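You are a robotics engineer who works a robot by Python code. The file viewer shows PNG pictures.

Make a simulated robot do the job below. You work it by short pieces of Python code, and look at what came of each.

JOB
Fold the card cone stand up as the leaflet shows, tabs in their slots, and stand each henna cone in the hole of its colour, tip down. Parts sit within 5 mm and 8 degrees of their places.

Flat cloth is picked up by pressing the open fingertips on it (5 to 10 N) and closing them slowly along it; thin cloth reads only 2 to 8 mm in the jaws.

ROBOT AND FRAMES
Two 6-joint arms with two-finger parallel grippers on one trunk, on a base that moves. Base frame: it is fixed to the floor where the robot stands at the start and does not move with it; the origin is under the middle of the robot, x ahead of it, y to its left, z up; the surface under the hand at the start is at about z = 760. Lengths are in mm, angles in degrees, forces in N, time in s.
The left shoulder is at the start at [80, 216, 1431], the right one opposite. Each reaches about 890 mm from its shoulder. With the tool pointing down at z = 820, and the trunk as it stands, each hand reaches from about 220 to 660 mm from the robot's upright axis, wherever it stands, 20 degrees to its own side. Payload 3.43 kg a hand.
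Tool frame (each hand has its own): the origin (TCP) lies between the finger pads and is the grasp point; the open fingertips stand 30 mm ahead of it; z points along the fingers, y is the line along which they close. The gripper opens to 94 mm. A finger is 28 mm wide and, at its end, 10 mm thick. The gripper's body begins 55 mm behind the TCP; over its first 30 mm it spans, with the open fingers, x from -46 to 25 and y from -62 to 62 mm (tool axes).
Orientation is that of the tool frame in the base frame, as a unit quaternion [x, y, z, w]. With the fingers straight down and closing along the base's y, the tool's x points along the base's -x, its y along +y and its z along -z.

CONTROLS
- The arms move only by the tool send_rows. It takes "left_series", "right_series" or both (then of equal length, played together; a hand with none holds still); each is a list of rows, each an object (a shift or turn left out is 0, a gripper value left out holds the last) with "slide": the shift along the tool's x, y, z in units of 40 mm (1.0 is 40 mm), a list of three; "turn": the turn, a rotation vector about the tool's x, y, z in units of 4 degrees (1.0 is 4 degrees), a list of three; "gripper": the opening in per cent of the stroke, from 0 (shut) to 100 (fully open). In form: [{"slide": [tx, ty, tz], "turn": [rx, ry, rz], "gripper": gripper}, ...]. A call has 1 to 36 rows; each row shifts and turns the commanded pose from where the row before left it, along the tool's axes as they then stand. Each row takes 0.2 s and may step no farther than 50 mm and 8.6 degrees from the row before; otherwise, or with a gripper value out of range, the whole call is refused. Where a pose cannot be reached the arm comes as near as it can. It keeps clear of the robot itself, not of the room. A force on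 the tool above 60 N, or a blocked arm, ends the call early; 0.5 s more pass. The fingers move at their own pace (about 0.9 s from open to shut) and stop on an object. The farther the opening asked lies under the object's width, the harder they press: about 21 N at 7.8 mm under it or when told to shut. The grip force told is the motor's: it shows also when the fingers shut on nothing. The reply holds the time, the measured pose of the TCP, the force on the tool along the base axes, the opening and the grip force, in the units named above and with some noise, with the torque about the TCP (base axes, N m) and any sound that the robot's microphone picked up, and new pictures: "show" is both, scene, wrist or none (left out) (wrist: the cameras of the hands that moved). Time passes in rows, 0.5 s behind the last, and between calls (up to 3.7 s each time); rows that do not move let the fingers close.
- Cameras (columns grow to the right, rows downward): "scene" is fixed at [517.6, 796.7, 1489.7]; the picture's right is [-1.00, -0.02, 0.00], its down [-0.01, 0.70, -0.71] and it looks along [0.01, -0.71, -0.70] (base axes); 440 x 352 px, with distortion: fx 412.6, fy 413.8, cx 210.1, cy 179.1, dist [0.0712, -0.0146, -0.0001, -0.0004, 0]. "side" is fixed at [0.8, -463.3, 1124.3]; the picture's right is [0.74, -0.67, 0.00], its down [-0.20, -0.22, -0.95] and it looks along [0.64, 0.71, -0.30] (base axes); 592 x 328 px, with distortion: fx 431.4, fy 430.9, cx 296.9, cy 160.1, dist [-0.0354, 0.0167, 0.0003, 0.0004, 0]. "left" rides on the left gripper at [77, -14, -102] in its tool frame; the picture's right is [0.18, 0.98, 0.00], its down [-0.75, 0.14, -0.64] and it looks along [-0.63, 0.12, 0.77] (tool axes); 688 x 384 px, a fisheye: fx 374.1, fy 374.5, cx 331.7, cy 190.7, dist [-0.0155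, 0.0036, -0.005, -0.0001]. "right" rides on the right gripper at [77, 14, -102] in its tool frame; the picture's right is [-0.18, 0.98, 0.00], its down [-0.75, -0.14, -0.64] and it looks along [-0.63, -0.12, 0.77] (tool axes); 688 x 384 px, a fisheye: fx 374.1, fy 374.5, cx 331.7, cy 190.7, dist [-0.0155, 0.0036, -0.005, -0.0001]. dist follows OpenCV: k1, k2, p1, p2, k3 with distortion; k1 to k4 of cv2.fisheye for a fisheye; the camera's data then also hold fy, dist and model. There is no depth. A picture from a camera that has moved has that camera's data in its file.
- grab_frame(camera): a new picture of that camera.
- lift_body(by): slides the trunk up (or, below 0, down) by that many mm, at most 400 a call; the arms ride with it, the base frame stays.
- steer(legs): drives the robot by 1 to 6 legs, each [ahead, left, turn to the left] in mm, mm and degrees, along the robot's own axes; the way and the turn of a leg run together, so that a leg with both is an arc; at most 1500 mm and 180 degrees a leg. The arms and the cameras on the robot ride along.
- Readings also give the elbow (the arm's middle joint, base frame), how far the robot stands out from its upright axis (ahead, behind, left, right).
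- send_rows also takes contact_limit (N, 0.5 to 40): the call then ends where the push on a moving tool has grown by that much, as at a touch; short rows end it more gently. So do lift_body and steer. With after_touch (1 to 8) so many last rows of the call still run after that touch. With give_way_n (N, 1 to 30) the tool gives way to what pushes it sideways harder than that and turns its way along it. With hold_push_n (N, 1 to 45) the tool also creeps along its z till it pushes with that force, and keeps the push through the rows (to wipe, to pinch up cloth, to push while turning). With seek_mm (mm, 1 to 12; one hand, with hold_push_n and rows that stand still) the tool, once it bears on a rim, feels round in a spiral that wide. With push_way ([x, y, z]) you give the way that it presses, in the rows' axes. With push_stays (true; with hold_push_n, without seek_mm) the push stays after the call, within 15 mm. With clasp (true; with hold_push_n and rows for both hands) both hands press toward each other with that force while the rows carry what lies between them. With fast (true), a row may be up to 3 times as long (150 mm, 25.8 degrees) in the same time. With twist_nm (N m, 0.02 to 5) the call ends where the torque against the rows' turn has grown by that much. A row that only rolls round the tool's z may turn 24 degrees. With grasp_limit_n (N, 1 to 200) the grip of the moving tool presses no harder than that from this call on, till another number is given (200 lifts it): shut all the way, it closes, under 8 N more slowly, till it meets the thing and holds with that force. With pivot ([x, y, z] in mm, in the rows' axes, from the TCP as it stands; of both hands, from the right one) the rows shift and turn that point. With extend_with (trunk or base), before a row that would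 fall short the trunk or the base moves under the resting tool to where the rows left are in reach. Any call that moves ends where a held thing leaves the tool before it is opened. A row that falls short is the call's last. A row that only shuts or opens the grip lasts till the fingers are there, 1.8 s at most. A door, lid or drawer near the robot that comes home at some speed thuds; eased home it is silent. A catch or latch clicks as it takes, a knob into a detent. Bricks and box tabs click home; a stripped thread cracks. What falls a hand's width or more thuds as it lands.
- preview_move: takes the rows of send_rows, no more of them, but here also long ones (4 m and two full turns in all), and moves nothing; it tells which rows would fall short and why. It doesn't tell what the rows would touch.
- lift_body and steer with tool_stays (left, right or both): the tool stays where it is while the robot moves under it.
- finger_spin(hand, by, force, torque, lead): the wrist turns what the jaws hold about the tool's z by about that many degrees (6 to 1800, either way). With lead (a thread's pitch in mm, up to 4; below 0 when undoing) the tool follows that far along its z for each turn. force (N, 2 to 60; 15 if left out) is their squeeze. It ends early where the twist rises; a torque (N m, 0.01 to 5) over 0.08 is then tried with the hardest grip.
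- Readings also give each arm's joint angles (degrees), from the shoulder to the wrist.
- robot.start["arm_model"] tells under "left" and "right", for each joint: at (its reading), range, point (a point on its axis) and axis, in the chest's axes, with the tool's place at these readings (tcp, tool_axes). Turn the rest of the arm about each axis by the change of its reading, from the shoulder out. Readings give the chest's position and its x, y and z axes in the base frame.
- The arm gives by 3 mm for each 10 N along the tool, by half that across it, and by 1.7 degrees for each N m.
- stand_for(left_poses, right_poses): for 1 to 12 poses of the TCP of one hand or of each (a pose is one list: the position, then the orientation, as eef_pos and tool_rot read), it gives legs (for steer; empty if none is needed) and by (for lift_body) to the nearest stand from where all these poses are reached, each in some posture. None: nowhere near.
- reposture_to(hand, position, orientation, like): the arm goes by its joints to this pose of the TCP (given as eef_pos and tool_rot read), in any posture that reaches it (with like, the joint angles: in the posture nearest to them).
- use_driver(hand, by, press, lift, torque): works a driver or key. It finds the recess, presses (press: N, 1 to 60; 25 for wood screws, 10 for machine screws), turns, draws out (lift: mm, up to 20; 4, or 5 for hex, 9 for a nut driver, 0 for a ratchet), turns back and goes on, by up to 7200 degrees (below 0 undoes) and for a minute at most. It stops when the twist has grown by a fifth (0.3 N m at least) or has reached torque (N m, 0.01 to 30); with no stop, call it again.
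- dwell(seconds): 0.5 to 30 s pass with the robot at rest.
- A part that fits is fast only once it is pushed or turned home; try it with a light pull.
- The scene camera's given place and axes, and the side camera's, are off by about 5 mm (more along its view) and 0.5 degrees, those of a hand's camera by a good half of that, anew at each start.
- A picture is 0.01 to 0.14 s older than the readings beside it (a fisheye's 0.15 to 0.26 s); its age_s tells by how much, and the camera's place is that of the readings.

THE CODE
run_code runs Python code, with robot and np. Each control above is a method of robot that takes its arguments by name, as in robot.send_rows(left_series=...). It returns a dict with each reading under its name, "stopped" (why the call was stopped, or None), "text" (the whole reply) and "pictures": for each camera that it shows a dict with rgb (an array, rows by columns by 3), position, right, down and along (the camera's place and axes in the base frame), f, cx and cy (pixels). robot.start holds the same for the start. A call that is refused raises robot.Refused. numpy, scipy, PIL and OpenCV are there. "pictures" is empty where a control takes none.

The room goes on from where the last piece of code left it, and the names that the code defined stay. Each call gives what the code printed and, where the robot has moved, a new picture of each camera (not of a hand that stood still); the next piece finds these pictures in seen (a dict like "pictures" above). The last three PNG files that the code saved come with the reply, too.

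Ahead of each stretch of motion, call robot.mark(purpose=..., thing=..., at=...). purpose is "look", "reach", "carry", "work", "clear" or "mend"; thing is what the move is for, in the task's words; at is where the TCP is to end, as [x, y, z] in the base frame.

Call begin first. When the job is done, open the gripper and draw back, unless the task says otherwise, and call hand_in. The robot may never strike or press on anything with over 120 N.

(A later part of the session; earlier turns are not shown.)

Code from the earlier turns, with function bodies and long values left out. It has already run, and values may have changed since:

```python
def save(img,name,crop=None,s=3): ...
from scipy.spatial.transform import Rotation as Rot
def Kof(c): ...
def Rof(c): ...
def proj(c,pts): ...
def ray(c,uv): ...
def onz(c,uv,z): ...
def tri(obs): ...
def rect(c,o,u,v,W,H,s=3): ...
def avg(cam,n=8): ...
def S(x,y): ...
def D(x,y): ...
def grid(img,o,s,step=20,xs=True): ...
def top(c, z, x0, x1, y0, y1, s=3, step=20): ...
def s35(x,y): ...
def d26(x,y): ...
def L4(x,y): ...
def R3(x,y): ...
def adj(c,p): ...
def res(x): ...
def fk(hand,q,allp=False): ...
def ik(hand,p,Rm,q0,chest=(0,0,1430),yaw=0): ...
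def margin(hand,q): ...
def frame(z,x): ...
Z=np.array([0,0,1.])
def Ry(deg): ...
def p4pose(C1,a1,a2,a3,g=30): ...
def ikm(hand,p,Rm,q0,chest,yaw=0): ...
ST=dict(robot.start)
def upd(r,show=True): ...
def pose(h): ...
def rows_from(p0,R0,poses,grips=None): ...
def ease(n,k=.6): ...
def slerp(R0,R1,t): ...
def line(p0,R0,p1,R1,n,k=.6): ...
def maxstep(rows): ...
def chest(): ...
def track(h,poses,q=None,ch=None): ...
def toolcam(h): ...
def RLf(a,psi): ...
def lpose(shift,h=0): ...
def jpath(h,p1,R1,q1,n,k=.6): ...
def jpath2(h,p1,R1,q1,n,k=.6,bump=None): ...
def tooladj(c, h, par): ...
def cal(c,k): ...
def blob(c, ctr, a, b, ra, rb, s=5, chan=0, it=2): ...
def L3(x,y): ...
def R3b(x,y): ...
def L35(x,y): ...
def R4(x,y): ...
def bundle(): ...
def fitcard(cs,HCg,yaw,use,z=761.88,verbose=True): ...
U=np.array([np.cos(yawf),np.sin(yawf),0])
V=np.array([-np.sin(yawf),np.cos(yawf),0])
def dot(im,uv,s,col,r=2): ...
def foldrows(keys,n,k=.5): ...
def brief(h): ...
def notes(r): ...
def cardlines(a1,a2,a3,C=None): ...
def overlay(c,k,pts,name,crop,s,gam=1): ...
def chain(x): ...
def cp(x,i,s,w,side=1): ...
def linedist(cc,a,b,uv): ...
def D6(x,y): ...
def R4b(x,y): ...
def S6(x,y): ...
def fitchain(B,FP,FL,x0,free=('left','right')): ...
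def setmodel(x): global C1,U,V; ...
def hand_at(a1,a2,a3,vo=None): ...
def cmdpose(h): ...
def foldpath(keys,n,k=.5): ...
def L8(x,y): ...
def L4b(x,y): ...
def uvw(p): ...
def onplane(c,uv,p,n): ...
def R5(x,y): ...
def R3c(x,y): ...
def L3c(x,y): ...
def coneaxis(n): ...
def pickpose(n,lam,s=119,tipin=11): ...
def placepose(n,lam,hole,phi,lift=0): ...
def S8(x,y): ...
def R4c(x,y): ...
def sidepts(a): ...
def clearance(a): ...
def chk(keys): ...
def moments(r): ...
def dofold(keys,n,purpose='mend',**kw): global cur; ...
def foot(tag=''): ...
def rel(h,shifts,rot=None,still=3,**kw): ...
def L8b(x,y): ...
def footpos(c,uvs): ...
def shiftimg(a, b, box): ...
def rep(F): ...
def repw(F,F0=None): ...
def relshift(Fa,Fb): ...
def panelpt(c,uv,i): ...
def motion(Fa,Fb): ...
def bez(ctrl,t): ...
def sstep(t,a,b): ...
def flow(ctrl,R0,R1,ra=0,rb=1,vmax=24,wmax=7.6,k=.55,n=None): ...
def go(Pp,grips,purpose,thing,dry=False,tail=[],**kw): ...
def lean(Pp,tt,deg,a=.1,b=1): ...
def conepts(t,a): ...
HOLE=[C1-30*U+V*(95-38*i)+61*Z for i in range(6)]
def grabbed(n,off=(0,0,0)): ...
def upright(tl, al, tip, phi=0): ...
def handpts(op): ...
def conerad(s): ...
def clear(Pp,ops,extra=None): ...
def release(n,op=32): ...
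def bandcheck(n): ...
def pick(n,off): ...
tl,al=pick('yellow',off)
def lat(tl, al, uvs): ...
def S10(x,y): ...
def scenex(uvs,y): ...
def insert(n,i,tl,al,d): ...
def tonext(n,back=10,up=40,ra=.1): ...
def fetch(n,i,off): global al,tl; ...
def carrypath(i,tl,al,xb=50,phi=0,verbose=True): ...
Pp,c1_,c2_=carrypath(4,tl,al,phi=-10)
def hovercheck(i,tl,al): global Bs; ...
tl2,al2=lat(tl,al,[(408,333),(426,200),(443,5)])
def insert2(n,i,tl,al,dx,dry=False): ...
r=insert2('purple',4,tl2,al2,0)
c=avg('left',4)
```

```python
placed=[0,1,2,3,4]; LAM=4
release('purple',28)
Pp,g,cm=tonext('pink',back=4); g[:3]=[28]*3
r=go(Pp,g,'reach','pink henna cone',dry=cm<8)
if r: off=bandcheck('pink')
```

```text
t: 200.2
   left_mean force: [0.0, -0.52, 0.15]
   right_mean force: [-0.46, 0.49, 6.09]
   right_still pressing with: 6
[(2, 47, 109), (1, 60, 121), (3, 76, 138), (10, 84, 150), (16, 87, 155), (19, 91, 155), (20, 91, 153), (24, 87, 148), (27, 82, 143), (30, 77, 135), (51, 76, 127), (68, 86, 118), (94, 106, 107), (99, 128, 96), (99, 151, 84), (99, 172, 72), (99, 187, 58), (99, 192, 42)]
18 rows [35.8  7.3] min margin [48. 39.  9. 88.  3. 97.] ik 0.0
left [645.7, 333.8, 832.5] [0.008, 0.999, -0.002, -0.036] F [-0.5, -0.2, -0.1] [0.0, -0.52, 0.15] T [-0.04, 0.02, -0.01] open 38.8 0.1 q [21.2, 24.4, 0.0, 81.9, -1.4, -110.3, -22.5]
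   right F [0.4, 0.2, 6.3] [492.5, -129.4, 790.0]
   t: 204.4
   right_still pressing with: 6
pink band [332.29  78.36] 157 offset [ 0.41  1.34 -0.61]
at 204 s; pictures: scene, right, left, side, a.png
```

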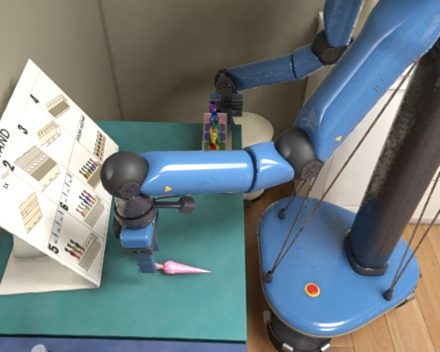

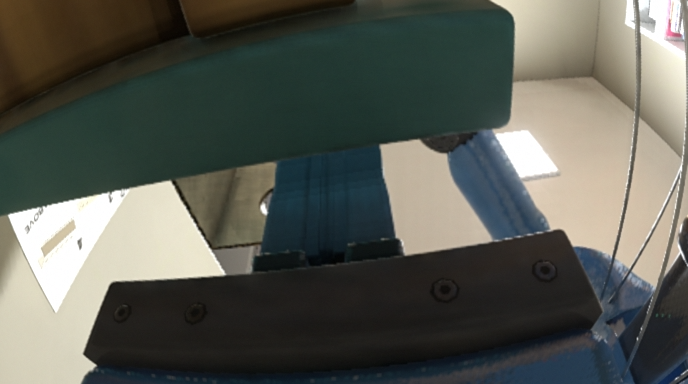

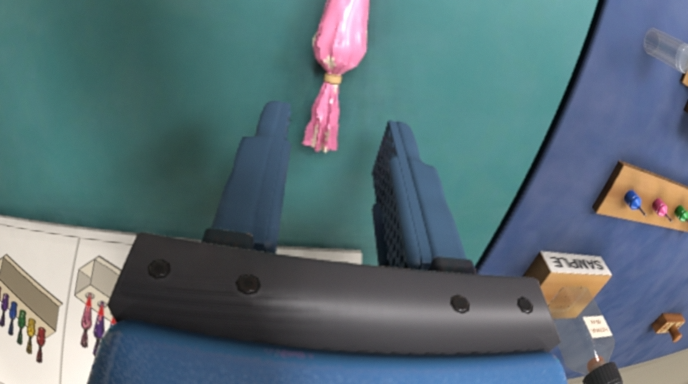

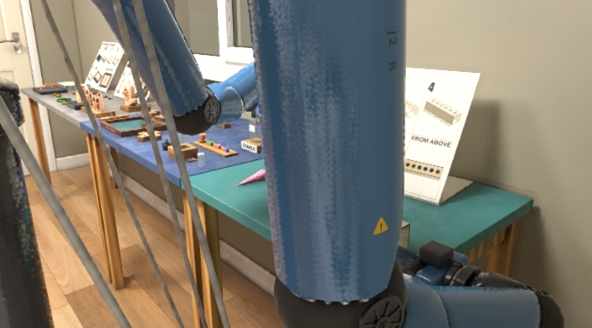

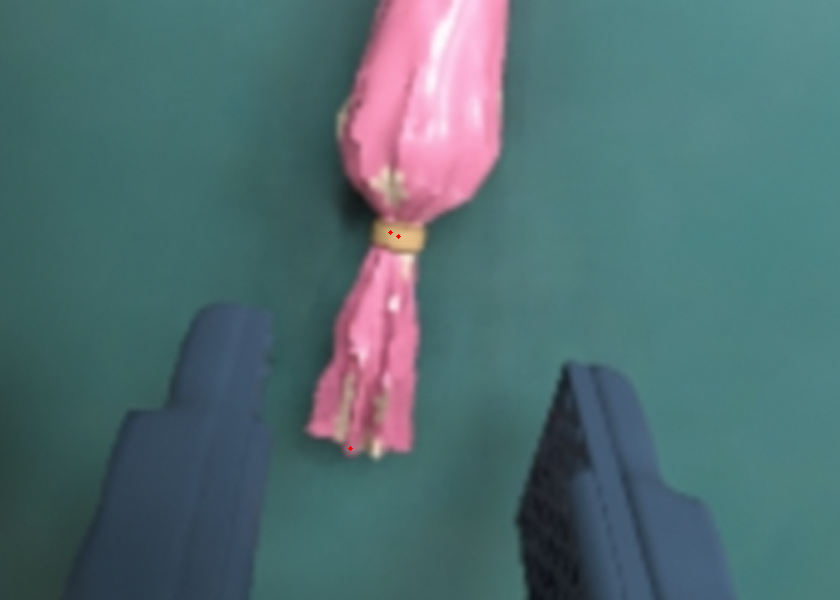

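```python
off=off*[1,1,0]
tl,al=pick('pink',off+[-1.5,0,0]); tl=tl+pose('left')[1].T@np.array([1.5,0,0]); print(tl,al)
ok=None
for phi in(-14,-16,-18,-20):
    Pp,a_,b_=carrypath(5,tl,al,phi=phi,verbose=False); p,Rm=Pp[-1]
    Pq=Pp+[(p-Z*s+[-2,-3,0],Rm) for s in(25,50,77)]+[(p-Z*30-Rm[:,2]*4,Rm)]
    t=robot.preview_move(left_series=rows_from(*pose('left'),Pq))['text']; print(phi,len(Pp),a_,b_,t[:100])
    if 'every row' in t: ok=phi;break
if ok is not None and a_>=7 and b_>=10 and 10<ST['left_opening']<22:
    r=go(Pp,None,'carry','pink henna cone')
    if r: hovercheck(5,tl,al)
```

```text
5 rows [11.7  0.1] min margin [ 86.  89.  66. 162.   6. 150.] ik 0.0
left [645.9, 329.4, 796.2] [0.007, 0.999, 0.003, -0.036] F [-0.7, 0.1, 0.1] [0.0, -0.52, 0.15] T [0.0, 0.01, 0.01] open 15.0 20.8 q [20.5, 23.3, 0.0, 77.2, -1.8, -104.3, -21.8]
   right F [-0.4, -1.1, 6.3] [492.5, -129.4, 790.0]
   t: 206.1
   right_still pressing with: 6
[115.52   0.33  44.52] [-0.98 -0.   -0.22]
-14 27 16 15 every row is in reach
27 rows [28.3  6.8] min margin [ 47.  36.  10. 105.   8. 115.] ik 0.0
left [503.4, -91.6, 962.3] [0.095, 0.774, -0.08, 0.621] F [0.5, 0.4, -0.2] [0.0, -0.52, 0.15] T [-0.02, -0.03, 0.04] open 15.0 21.0 q [-59.9, -19.6, 0.0, 127.5, -59.2, -54.2, 57.2]
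   right F [-0.3, -0.5, 5.3] [492.5, -129.4, 790.0]
   t: 212.0
   right_still pressing with: 6
tip [521.25 -96.54 839.89] hole [522.15 -98.55 821.88] axis [-0.  0.  1.]
at 212 s; pictures: scene, left, side, a.png, b.png
```

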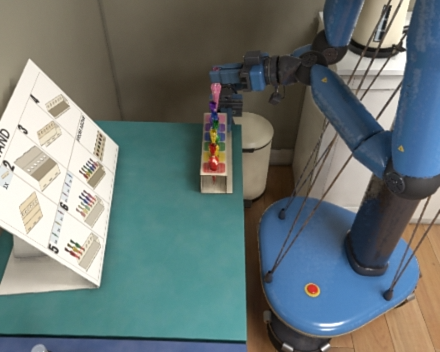

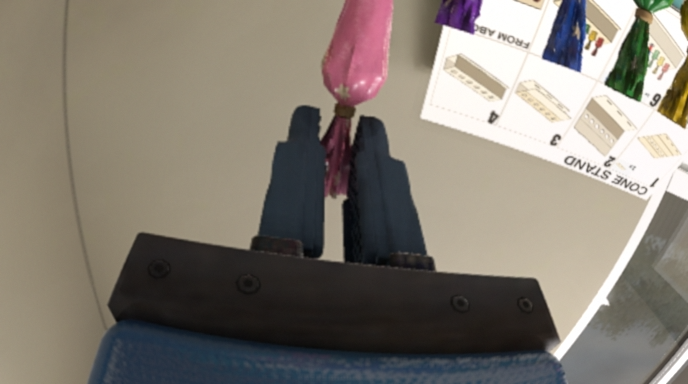

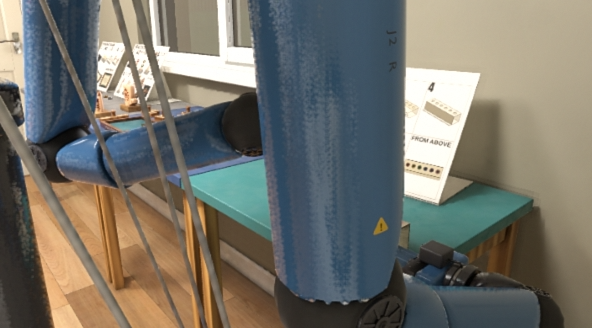

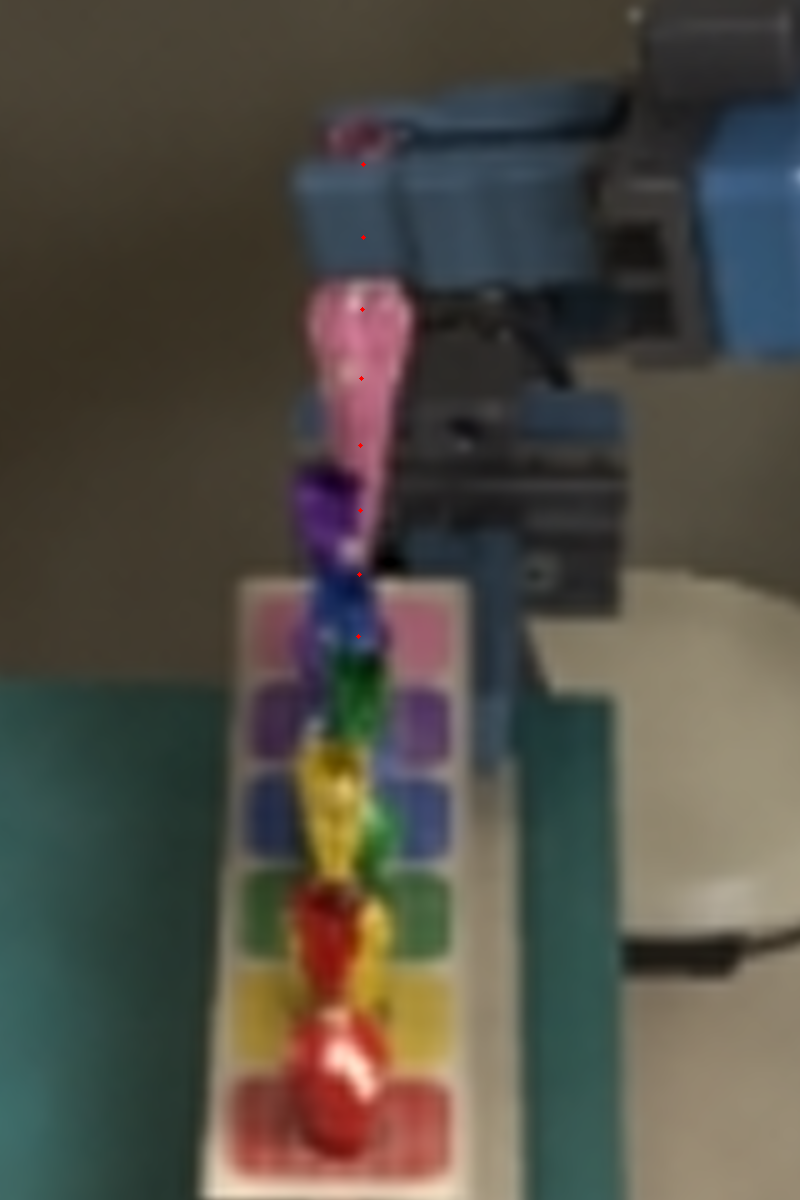

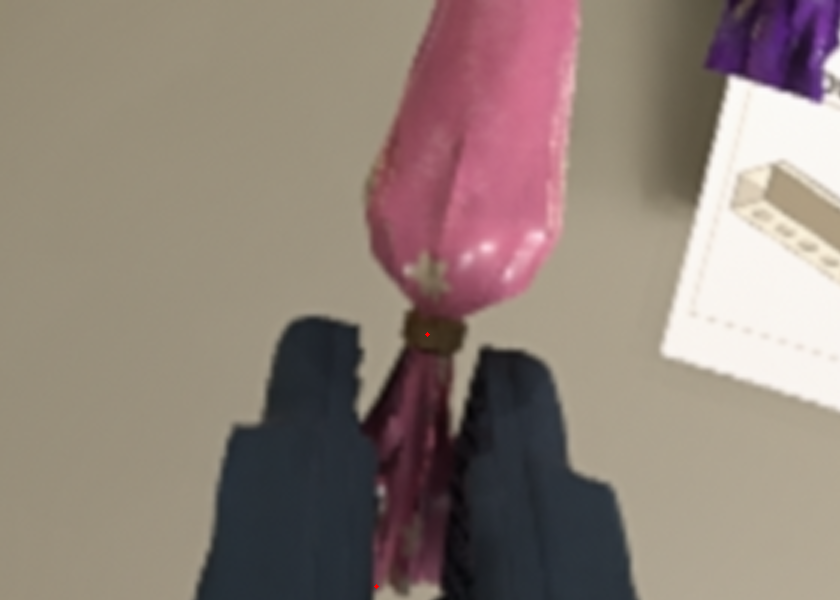

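```python
tl2,al2=lat(tl,al,[(435,332),(465,200),(507,5)])
r=insert2('pink',5,tl2,al2,0)
c=avg('left',4); Cend=c; overlay(c,'left',np.array([HOLE[i]+Z*s for i in range(6) for s in np.arange(0,80,10)]),'c.png',(290,0,688,260),4)
overlay(avg('scene',4),'scene',np.array([HOLE[4]+Z*s for s in np.arange(0,80,10)]),'a.png',(180,75,260,205),8)
```

```text
[100.  83.  57. 122.] [0.3 0.7 0.9 0. ] tip y 1.8 slope deg -0.8
q [521.36 -95.52 889.88] dy -3.223866925909829 lean -0.368155969865935
[array([521.6, -96.4, 838.3]), array([521.6, -97.8, 835.4]), array([521.6, -98.7, 831. ]), array([521.6, -98.7, 825.7])] [(7, 41, 103), (2, 39, 101)]
19 rows [5.3 0.1] min margin [47. 46. 20. 94. 61. 97.] ik 0.0
left [502.6, -95.7, 886.2] [0.095, 0.774, -0.08, 0.621] F [0.0, -0.3, 0.4] [0.0, -0.52, 0.15] T [0.0, -0.04, 0.01] open 15.0 21.5 q [-60.6, -20.2, 0.0, 114.3, -69.5, -48.8, 73.5]
   right F [0.3, 0.0, 6.0] [492.5, -129.4, 790.0]
   t: 216.1
   right_still pressing with: 6
   stopped in row 18 (left hand): the force on the tool changed by as much as was asked; the commanded pose now lies on the row's line, as far along as the tool got
tip [520.8  -99.24 763.78] hole [522.15 -98.55 821.88] [-0.   -0.01  1.  ]
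at 216 s; pictures: scene, right, left, side, c.png, a.png
```

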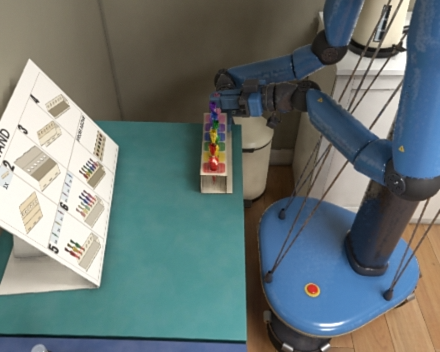

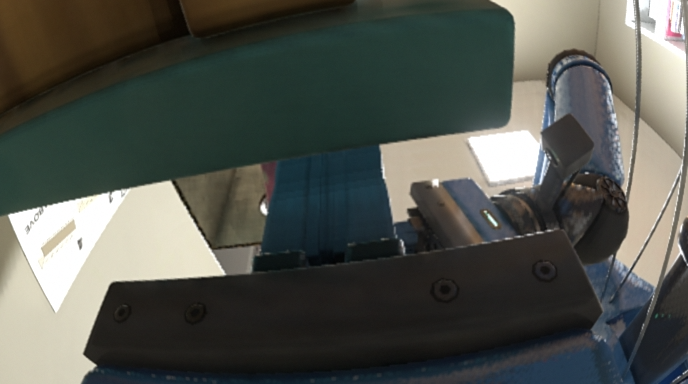

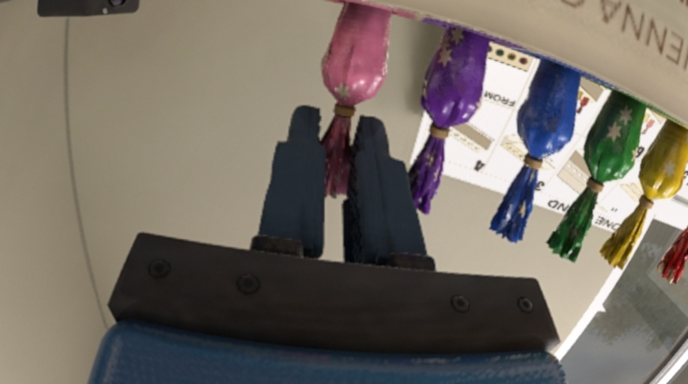

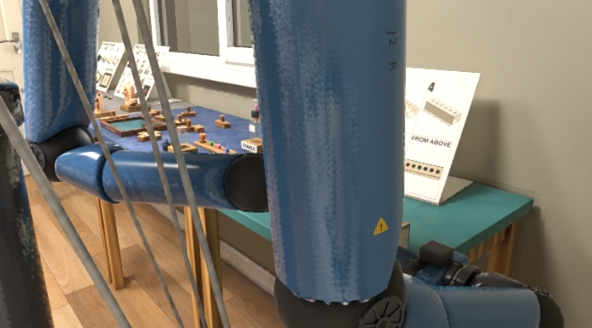

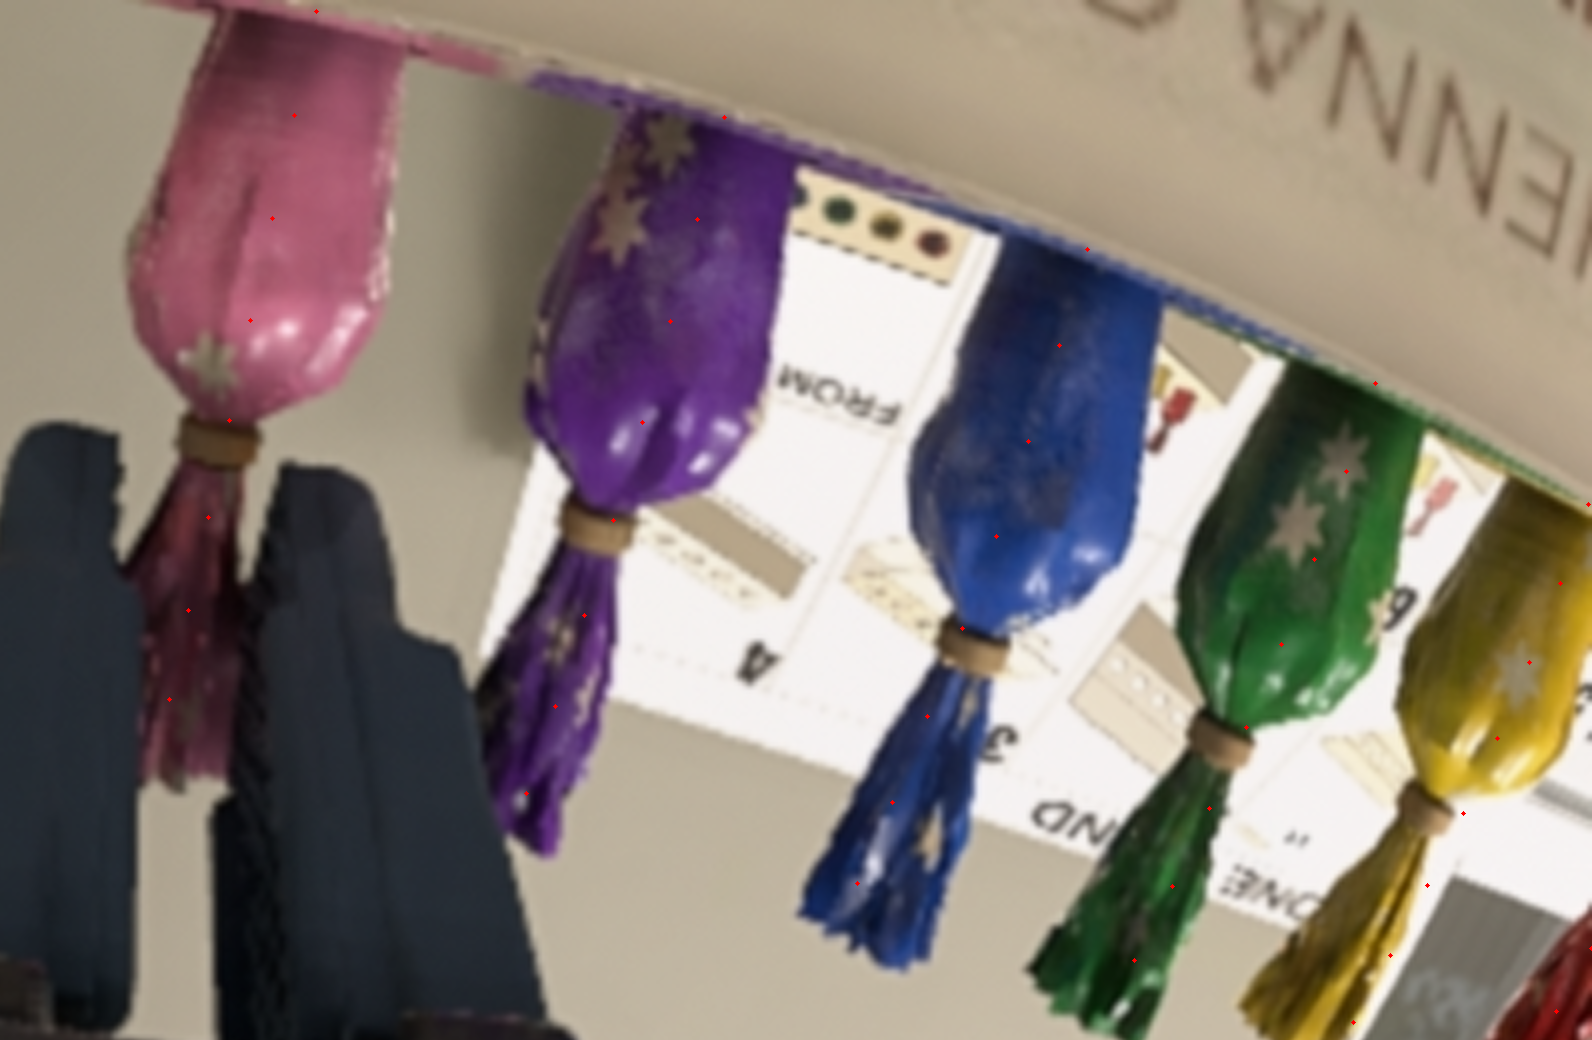

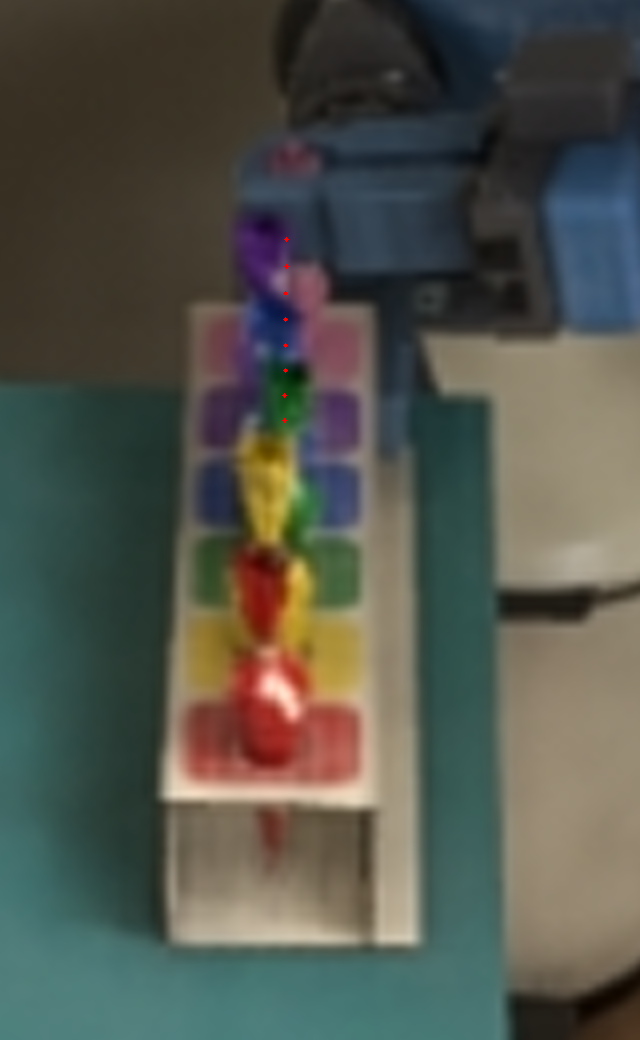

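```python
placed=[0,1,2,3,4,5]
release('pink',27)
p0,R0=pose('left'); d=Z*42-R0[:,2]*3
Pa=[(p0+d*s,R0) for s in(.15,.45,.85)]; a=Pa[-1][0]
p1=np.array([560,250,990.]); R1=frame([np.cos(np.radians(45)),0,-np.sin(np.radians(45))],-Z)
Pb,tt=flow([a,a+[3,10,45],np.array([555,40,985.]),p1],R0,R1,.1,.97,vmax=36,k=.5)
Pp=Pa+Pb; g=[27]*3+list(27+73*sstep(tt,.35,.95)); c=clear(Pp,g); print(c)
r=go(Pp,g,'clear','pink henna cone',dry=min(x[0] for x in c[3:])<8)
overlay(avg('scene',4),'scene',np.array([HOLE[5]+Z*s for s in np.arange(0,80,10)]),'a.png',(180,75,260,205),8)
```

```text
t: 216.9
   left_mean force: [-0.01, -0.25, 0.43]
   right_mean force: [-0.44, 0.0, 6.04]
   right_still pressing with: 6
[(3, 50, 112), (3, 63, 125), (2, 80, 142), (17, 94, 156), (28, 102, 167), (37, 111, 176), (45, 120, 181), (50, 124, 186), (55, 127, 189), (59, 130, 192), (63, 133, 194), (65, 135, 196), (74, 137, 197), (88, 142, 198), (99, 150, 198), (99, 158, 199)]
16 rows [35.4  4.8] min margin [46. 44.  0. 95. 22. 99.] ik 0.0
left [552.1, 130.7, 983.5] [0.015, 0.905, -0.013, 0.425] F [0.2, -0.6, 0.2] [-0.01, -0.25, 0.43] T [0.0, 0.0, 0.02] open 83.9 0.0 q [-4.7, -16.6, 0.0, 146.7, -1.6, -79.8, 2.4]
   right F [-0.3, -0.1, 6.4] [492.5, -129.4, 790.0]
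   t: 219.7
   left hand out of reach, approached as far as the arm can: row 12 (row 12: joint 3 at its end (1 is at the shoulder); short by 21.0 mm and 2.0 degrees)
   right_still pressing with: 6
at 220 s; pictures: scene, right, left, side, a.png
```

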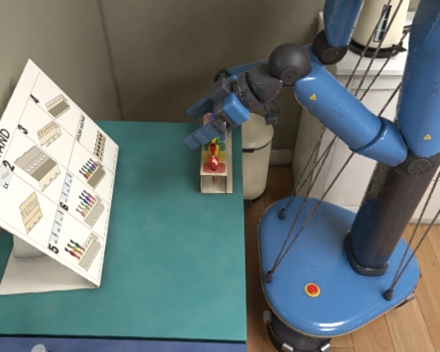

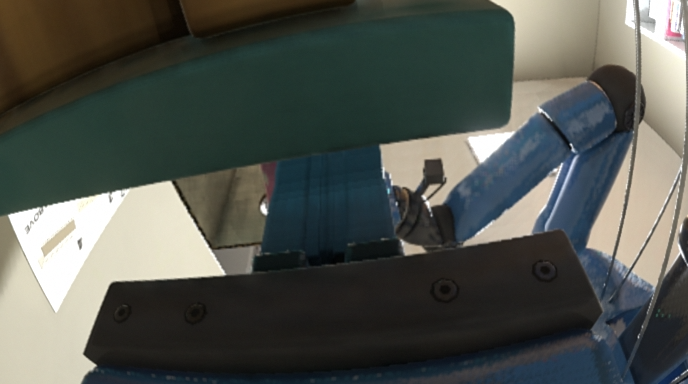

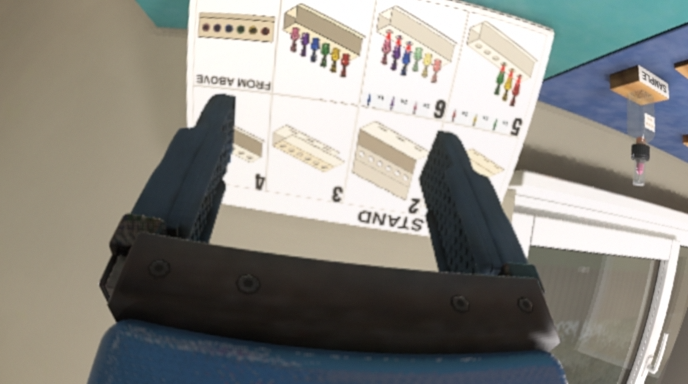

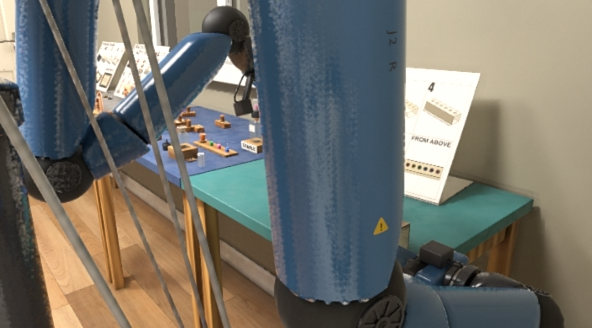

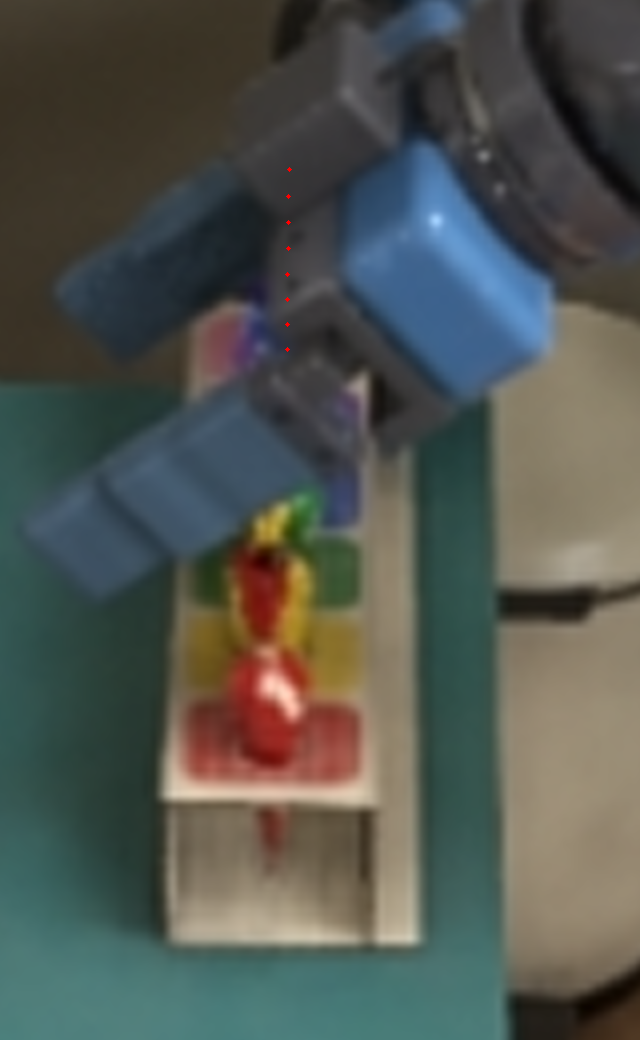

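```python
print(brief('left')); print(brief('right'))
print(U,V,Z)
for cam in ('scene','side','left','right'):
    pass
a=robot.grab_frame(camera='side')
print(a.keys())
```

```text
left [552.1, 130.7, 983.5] [0.015, 0.905, -0.013, 0.425] F [0.2, -0.6, 0.2] [-0.01, -0.25, 0.43] T [0.0, 0.0, 0.02] open 83.9 0.0 q [-4.7, -16.6, 0.0, 146.7, -1.6, -79.8, 2.4]
None
right [492.5, -129.4, 790.0] [-0.5, 0.499, 0.497, 0.503] F [-0.3, -0.1, 6.4] [-0.44, 0.0, 6.04] T [0.07, 0.03, 0.08] open 1.5 21.4 q [10.8, -3.3, 0.0, 73.3, 86.4, -99.9, -110.7]
None
[ 1.   -0.01  0.  ] [0.01 1.   0.  ] [0. 0. 1.]
dict_keys(['stopped', 'text', 'taken', 'pictures'])
at 220 s; pictures: none, as the robot has not moved
```

```python
p0,R0=pose('left')
print(R0)
for end in ([630,290,960],[620,300,980],[640,280,940]):
    end=np.array(end,float)
    Pp,tt=flow([p0,p0+np.array([30,40,0]),end],R0,R0)
    go(Pp,[100]*len(Pp),'clear','henna cones',dry=True)
save(avg('side',4),'side.png',None,2)
save(avg('scene',4),'scene.png',None,2)
```

```text
[[-0.64  0.04  0.77]
 [ 0.02  1.   -0.04]
 [-0.77 -0.01 -0.64]]
10 rows [22.7  0. ] min margin [ 80.  50.   1. 141.  34. 149.] ik 0.0
every row is in reach
10 rows [23.1  0. ] min margin [ 77.  50.   1. 139.  30. 148.] ik 0.0
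every row is in reach
10 rows [22.7  0. ] min margin [ 82.  50.   1. 142.  35. 149.] ik 0.0
every row is in reach
at 220 s; pictures: scene, side, side.png, scene.png
```

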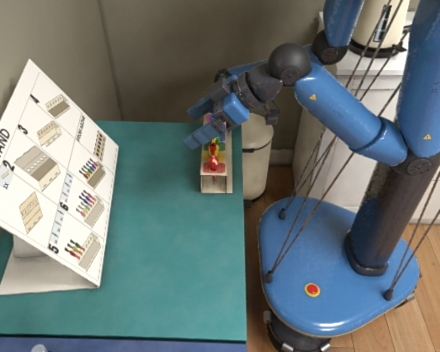

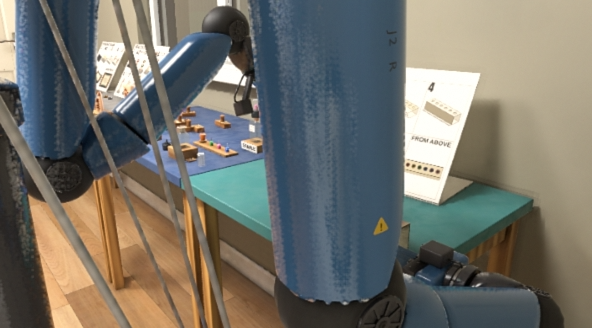

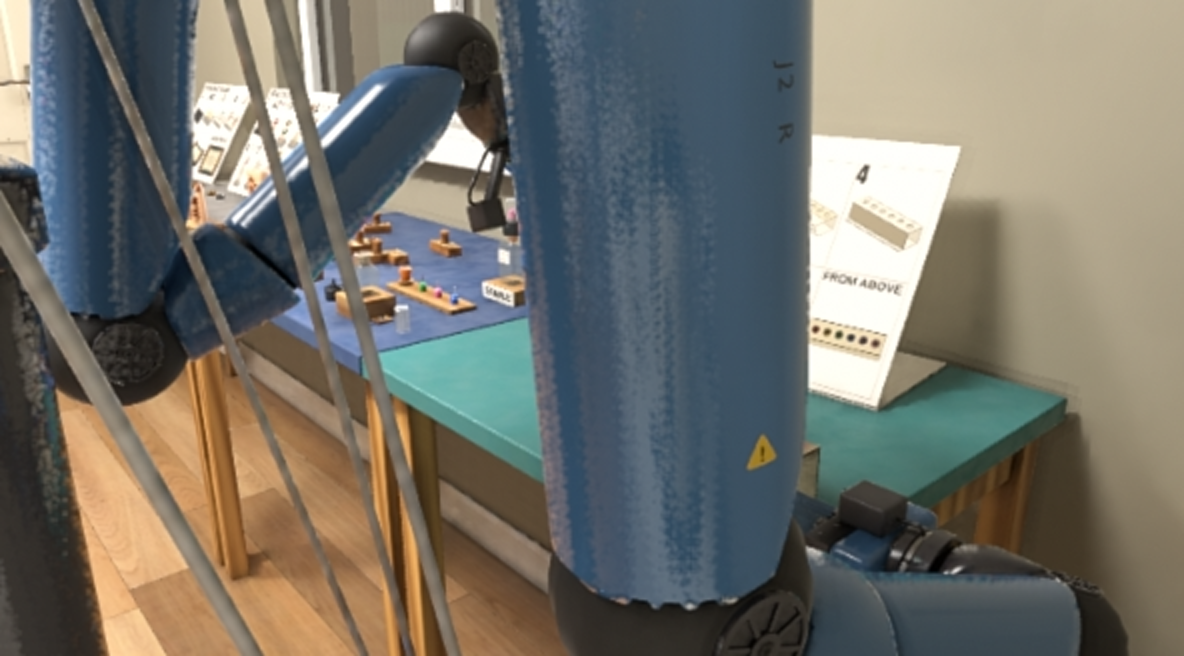

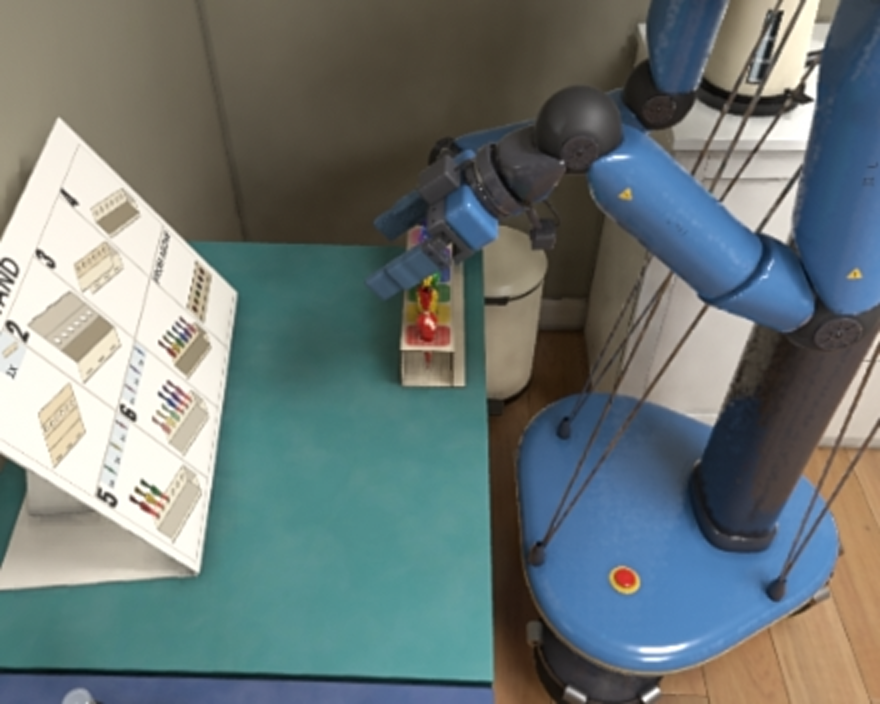

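```python
p0,R0=pose('left')
end=np.array([630,300,975.])
Pp,tt=flow([p0,p0+np.array([35,40,0]),end],R0,R0)
r=go(Pp,[100]*len(Pp),'clear','henna cones')
sc=avg('scene',8); save(sc,'scene.png',(170,65,270,215),6)
rc=avg('right',6); save(rc,'right.png',None,2)
lc=avg('left',6); save(lc,'left.png',None,2)
```

```text
10 rows [23.7  0. ] min margin [ 78.  51.   1. 140.  31. 149.] ik 0.0
left [630.3, 302.0, 973.0] [0.016, 0.905, -0.014, 0.425] F [-1.3, 0.1, 0.0] [-0.01, -0.25, 0.43] T [0.03, -0.02, -0.02] open 94.0 0.1 q [29.2, 1.5, 0.0, 127.3, 24.1, -83.7, -23.7]
   right F [1.1, -0.2, 6.2] [492.5, -129.5, 790.0]
   t: 222.2
   right_still pressing with: 6
at 222 s; pictures: scene, left, side, scene.png, right.png, left.png
```

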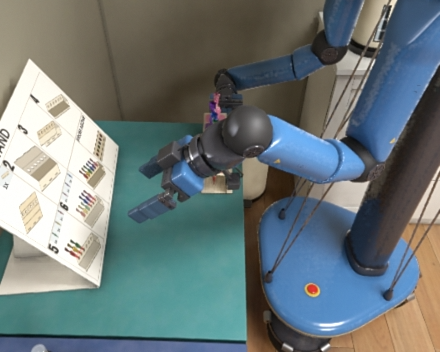

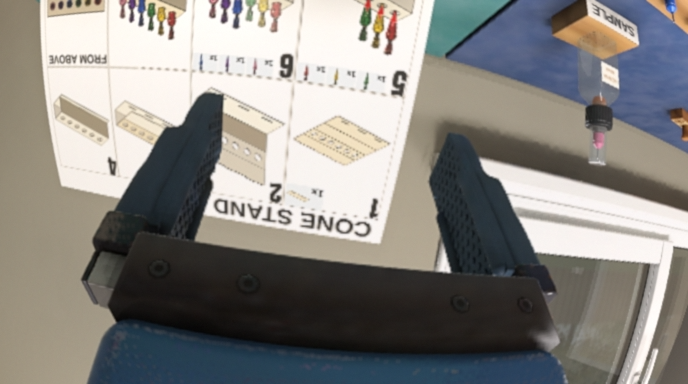

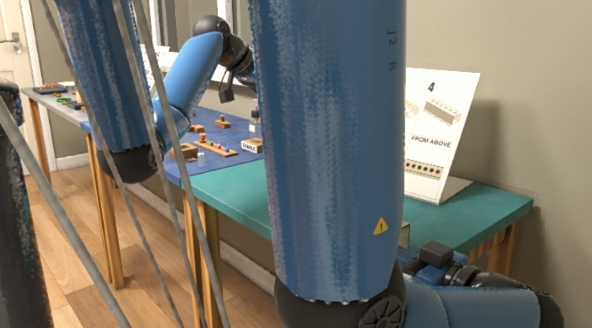

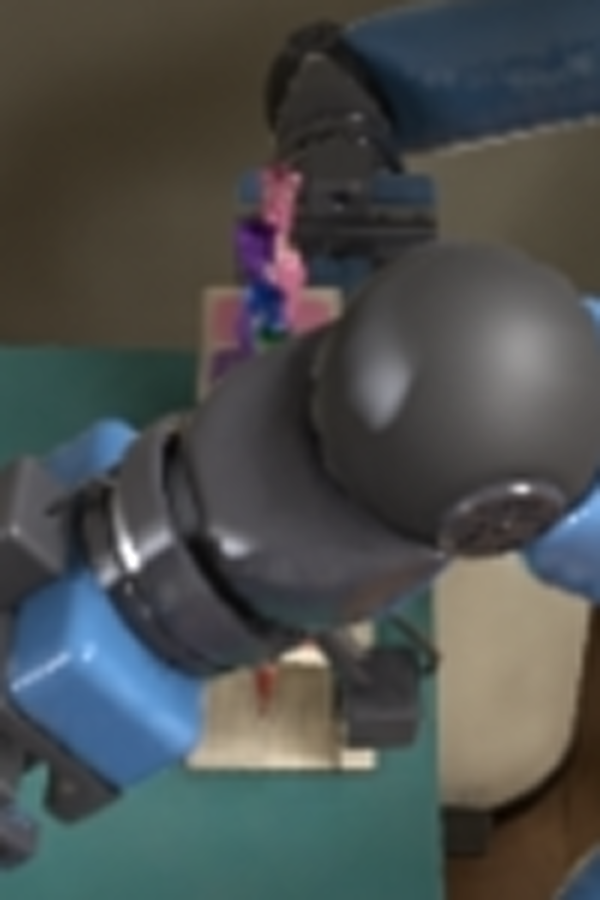

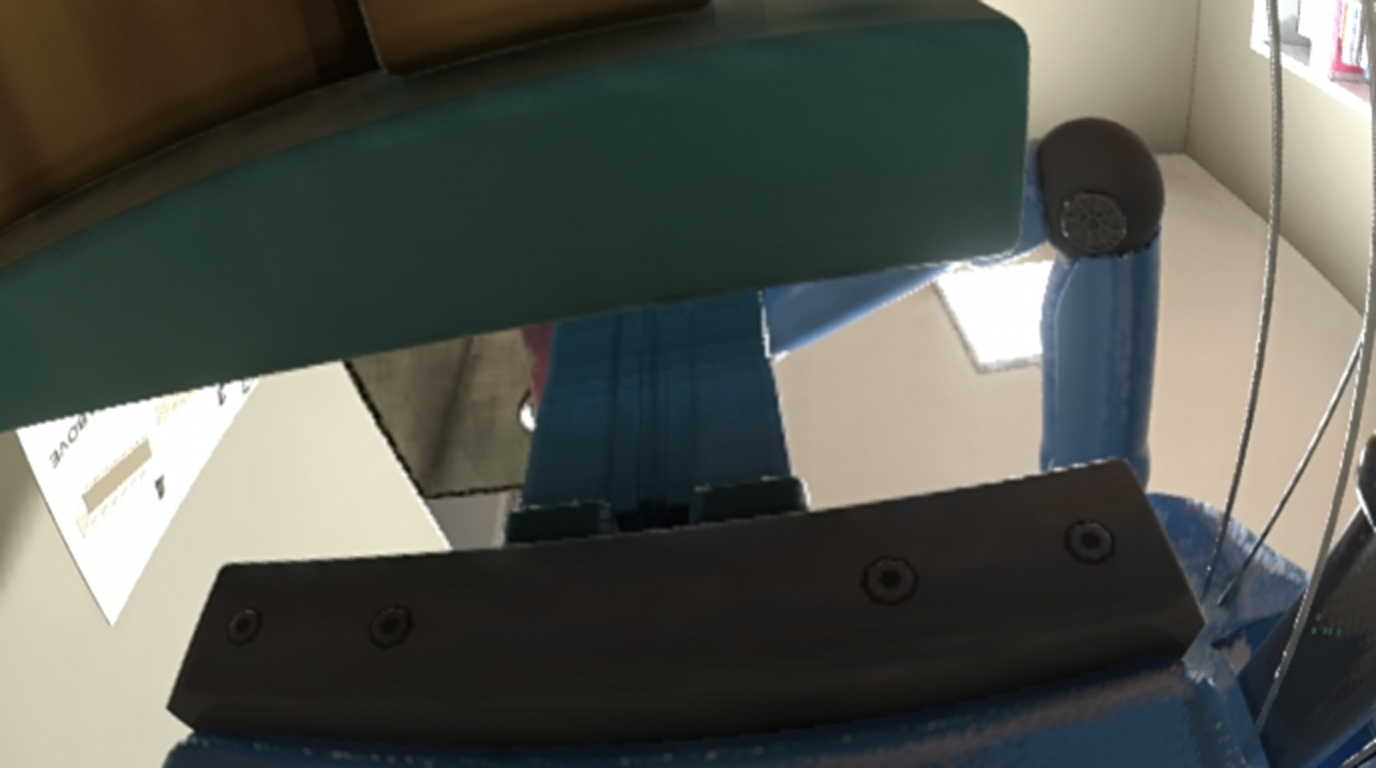

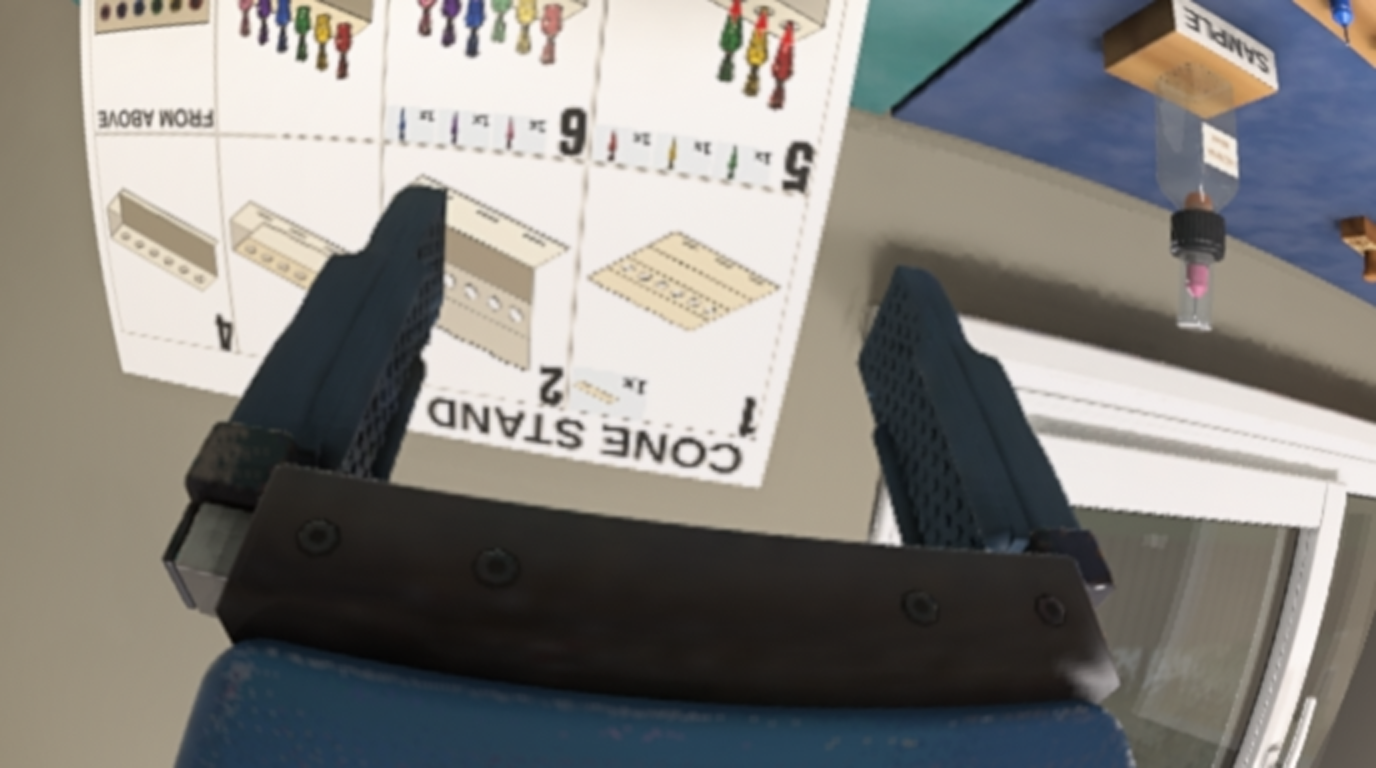

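```python
p0,R0=pose('left')
for end,yaw in (([420,420,980],30),([400,430,985],35),([440,440,980],30)):
    end=np.array(end,float); R1=Rot.from_euler('z',yaw,degrees=True).as_matrix()@R0
    Pp,tt=flow([p0,(p0+end)/2+np.array([15,25,0]),end],R0,R1,vmax=32)
    go(Pp,[100]*len(Pp),'clear','henna cones',dry=True)
pr,Rr=pose('right')
for end,yaw in (([470,-235,850],-20),([460,-240,870],-25),([480,-230,830],-15)):
    end=np.array(end,float); R1=Rot.from_euler('z',yaw,degrees=True).as_matrix()@Rr
    Pp,tt=flow([pr,pr-V*45,pr-V*70,pr-V*90,end],Rr,R1,ra=.35,rb=1,vmax=18)
    Q,E=track('right',Pp)
    print(len(Pp),np.array([margin('right',q) for q in Q]).min(0).round(),E.max().round(1))
    print(np.round([p-pr for p,_ in Pp],1).tolist())
    print(robot.preview_move(right_series=rows_from(pr,Rr,Pp))['text'])
print(ST['left_elbow'] if 'left_elbow' in ST else [k for k in ST])
print(ST.get('right_elbow'))
```

```text
10 rows [30.8  4.7] min margin [ 40.  51.   3. 135.  28. 143.] ik 0.0
left hand would fall short: row 8, 9, 10 (row 8: the arm would meet the robot's body; short by 4.0 mm and 1.0 degrees; no clear posture reaches the last pose from here; it does with the base -100.0 mm ahead and 0.0 to the left; it does with the tool turned by [-8.0, -5.0, -12.0] degrees about the base axes; with extend_with the robot looks for a place from which the rows are in reach)
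11 rows [30.8  5.1] min margin [ 37.  50.   1. 136.  28. 145.] ik 0.0
left hand would fall short: row 9, 10, 11 (row 9: the arm would meet the robot's body; short by 25.0 mm and 3.0 degrees; no clear posture reaches the last pose from here; it does with the base -100.0 mm ahead and 0.0 to the left; it does with the tool turned by [-8.0, -5.0, -12.0] degrees about the base axes; with extend_with the robot looks for a place from which the rows are in reach)
10 rows [30.   4.7] min margin [ 43.  56.   6. 136.  28. 146.] ik 0.0
every row is in reach
11 [70. 52. 52. 77.  6. 60.] 0.0
[[-0.1, -7.7, 0.0], [-0.2, -18.5, 0.0], [-0.4, -31.7, 0.1], [-0.8, -46.7, 0.6], [-1.7, -62.5, 2.7], [-4.0, -77.4, 8.7], [-7.9, -88.5, 19.3], [-12.3, -95.7, 31.5], [-16.5, -100.4, 43.1], [-20.0, -103.5, 52.9], [-22.5, -105.5, 60.0]]
every row is in reach
12 [67. 47. 45. 76.  7. 60.] 0.0
[[-0.1, -7.9, 0.0], [-0.2, -18.9, 0.0], [-0.5, -32.3, 0.1], [-0.9, -47.6, 0.9], [-2.3, -63.7, 3.9], [-5.5, -78.3, 11.8], [-10.4, -88.9, 24.0], [-15.8, -96.4, 37.6], [-21.0, -101.7, 50.8], [-25.7, -105.7, 62.7], [-29.6, -108.6, 72.7], [-32.5, -110.5, 80.0]]
right hand would fall short: row 10, 11, 12 (row 10: the arm would meet the robot's body; short by 12.0 mm and 1.0 degrees; the last pose is in reach with the trunk moved by 100.0 mm; with extend_with the robot looks for a place from which the rows are in reach)
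9 [74. 56. 59. 78.  6. 60.] 0.0
[[-0.1, -8.5, 0.0], [-0.3, -20.7, 0.0], [-0.5, -35.7, 0.1], [-0.9, -52.4, 0.7], [-1.8, -69.3, 3.2], [-3.9, -84.0, 10.3], [-7.2, -93.3, 21.4], [-10.3, -98.1, 32.1], [-12.5, -100.5, 40.0]]
every row is in reach
[233.8, 179.3, 935.5]
[212.5, -278.7, 934.4]
at 222 s; pictures: scene, side
```

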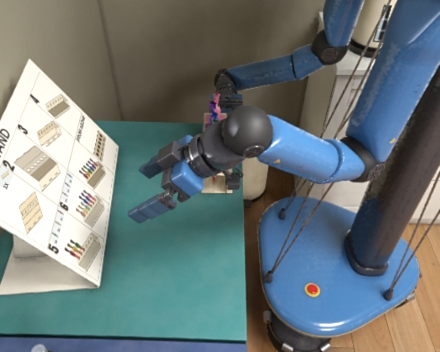

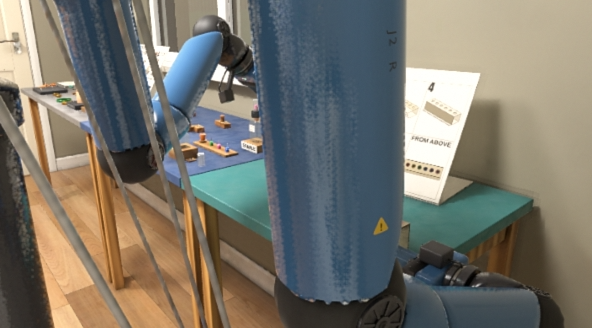

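```python
p0,R0=pose('left')
end=np.array([450,455,980.]); R1=Rot.from_euler('z',30,degrees=True).as_matrix()@R0
Pp,tt=flow([p0,(p0+end)/2+np.array([15,25,0]),end],R0,R1,vmax=32)
r=go(Pp,[100]*len(Pp),'clear','card cone stand')
sc0=avg('scene',10); save(sc0,'scene.png',(180,75,260,205),8)
```

```text
10 rows [30.2  4.8] min margin [ 43.  59.   9. 137.  28. 146.] ik 0.0
left [448.8, 453.0, 984.2] [-0.219, 0.878, 0.098, 0.414] F [-0.7, 0.0, 0.0] [-0.01, -0.25, 0.43] T [-0.01, 0.03, -0.01] open 94.0 0.0 q [63.3, -7.3, 0.0, 138.9, 26.9, -87.6, -25.4]
   right F [-0.3, 0.3, 6.2] [492.5, -129.5, 790.0]
   t: 224.8
   right_still pressing with: 6
at 225 s; pictures: scene, left, side, scene.png
```

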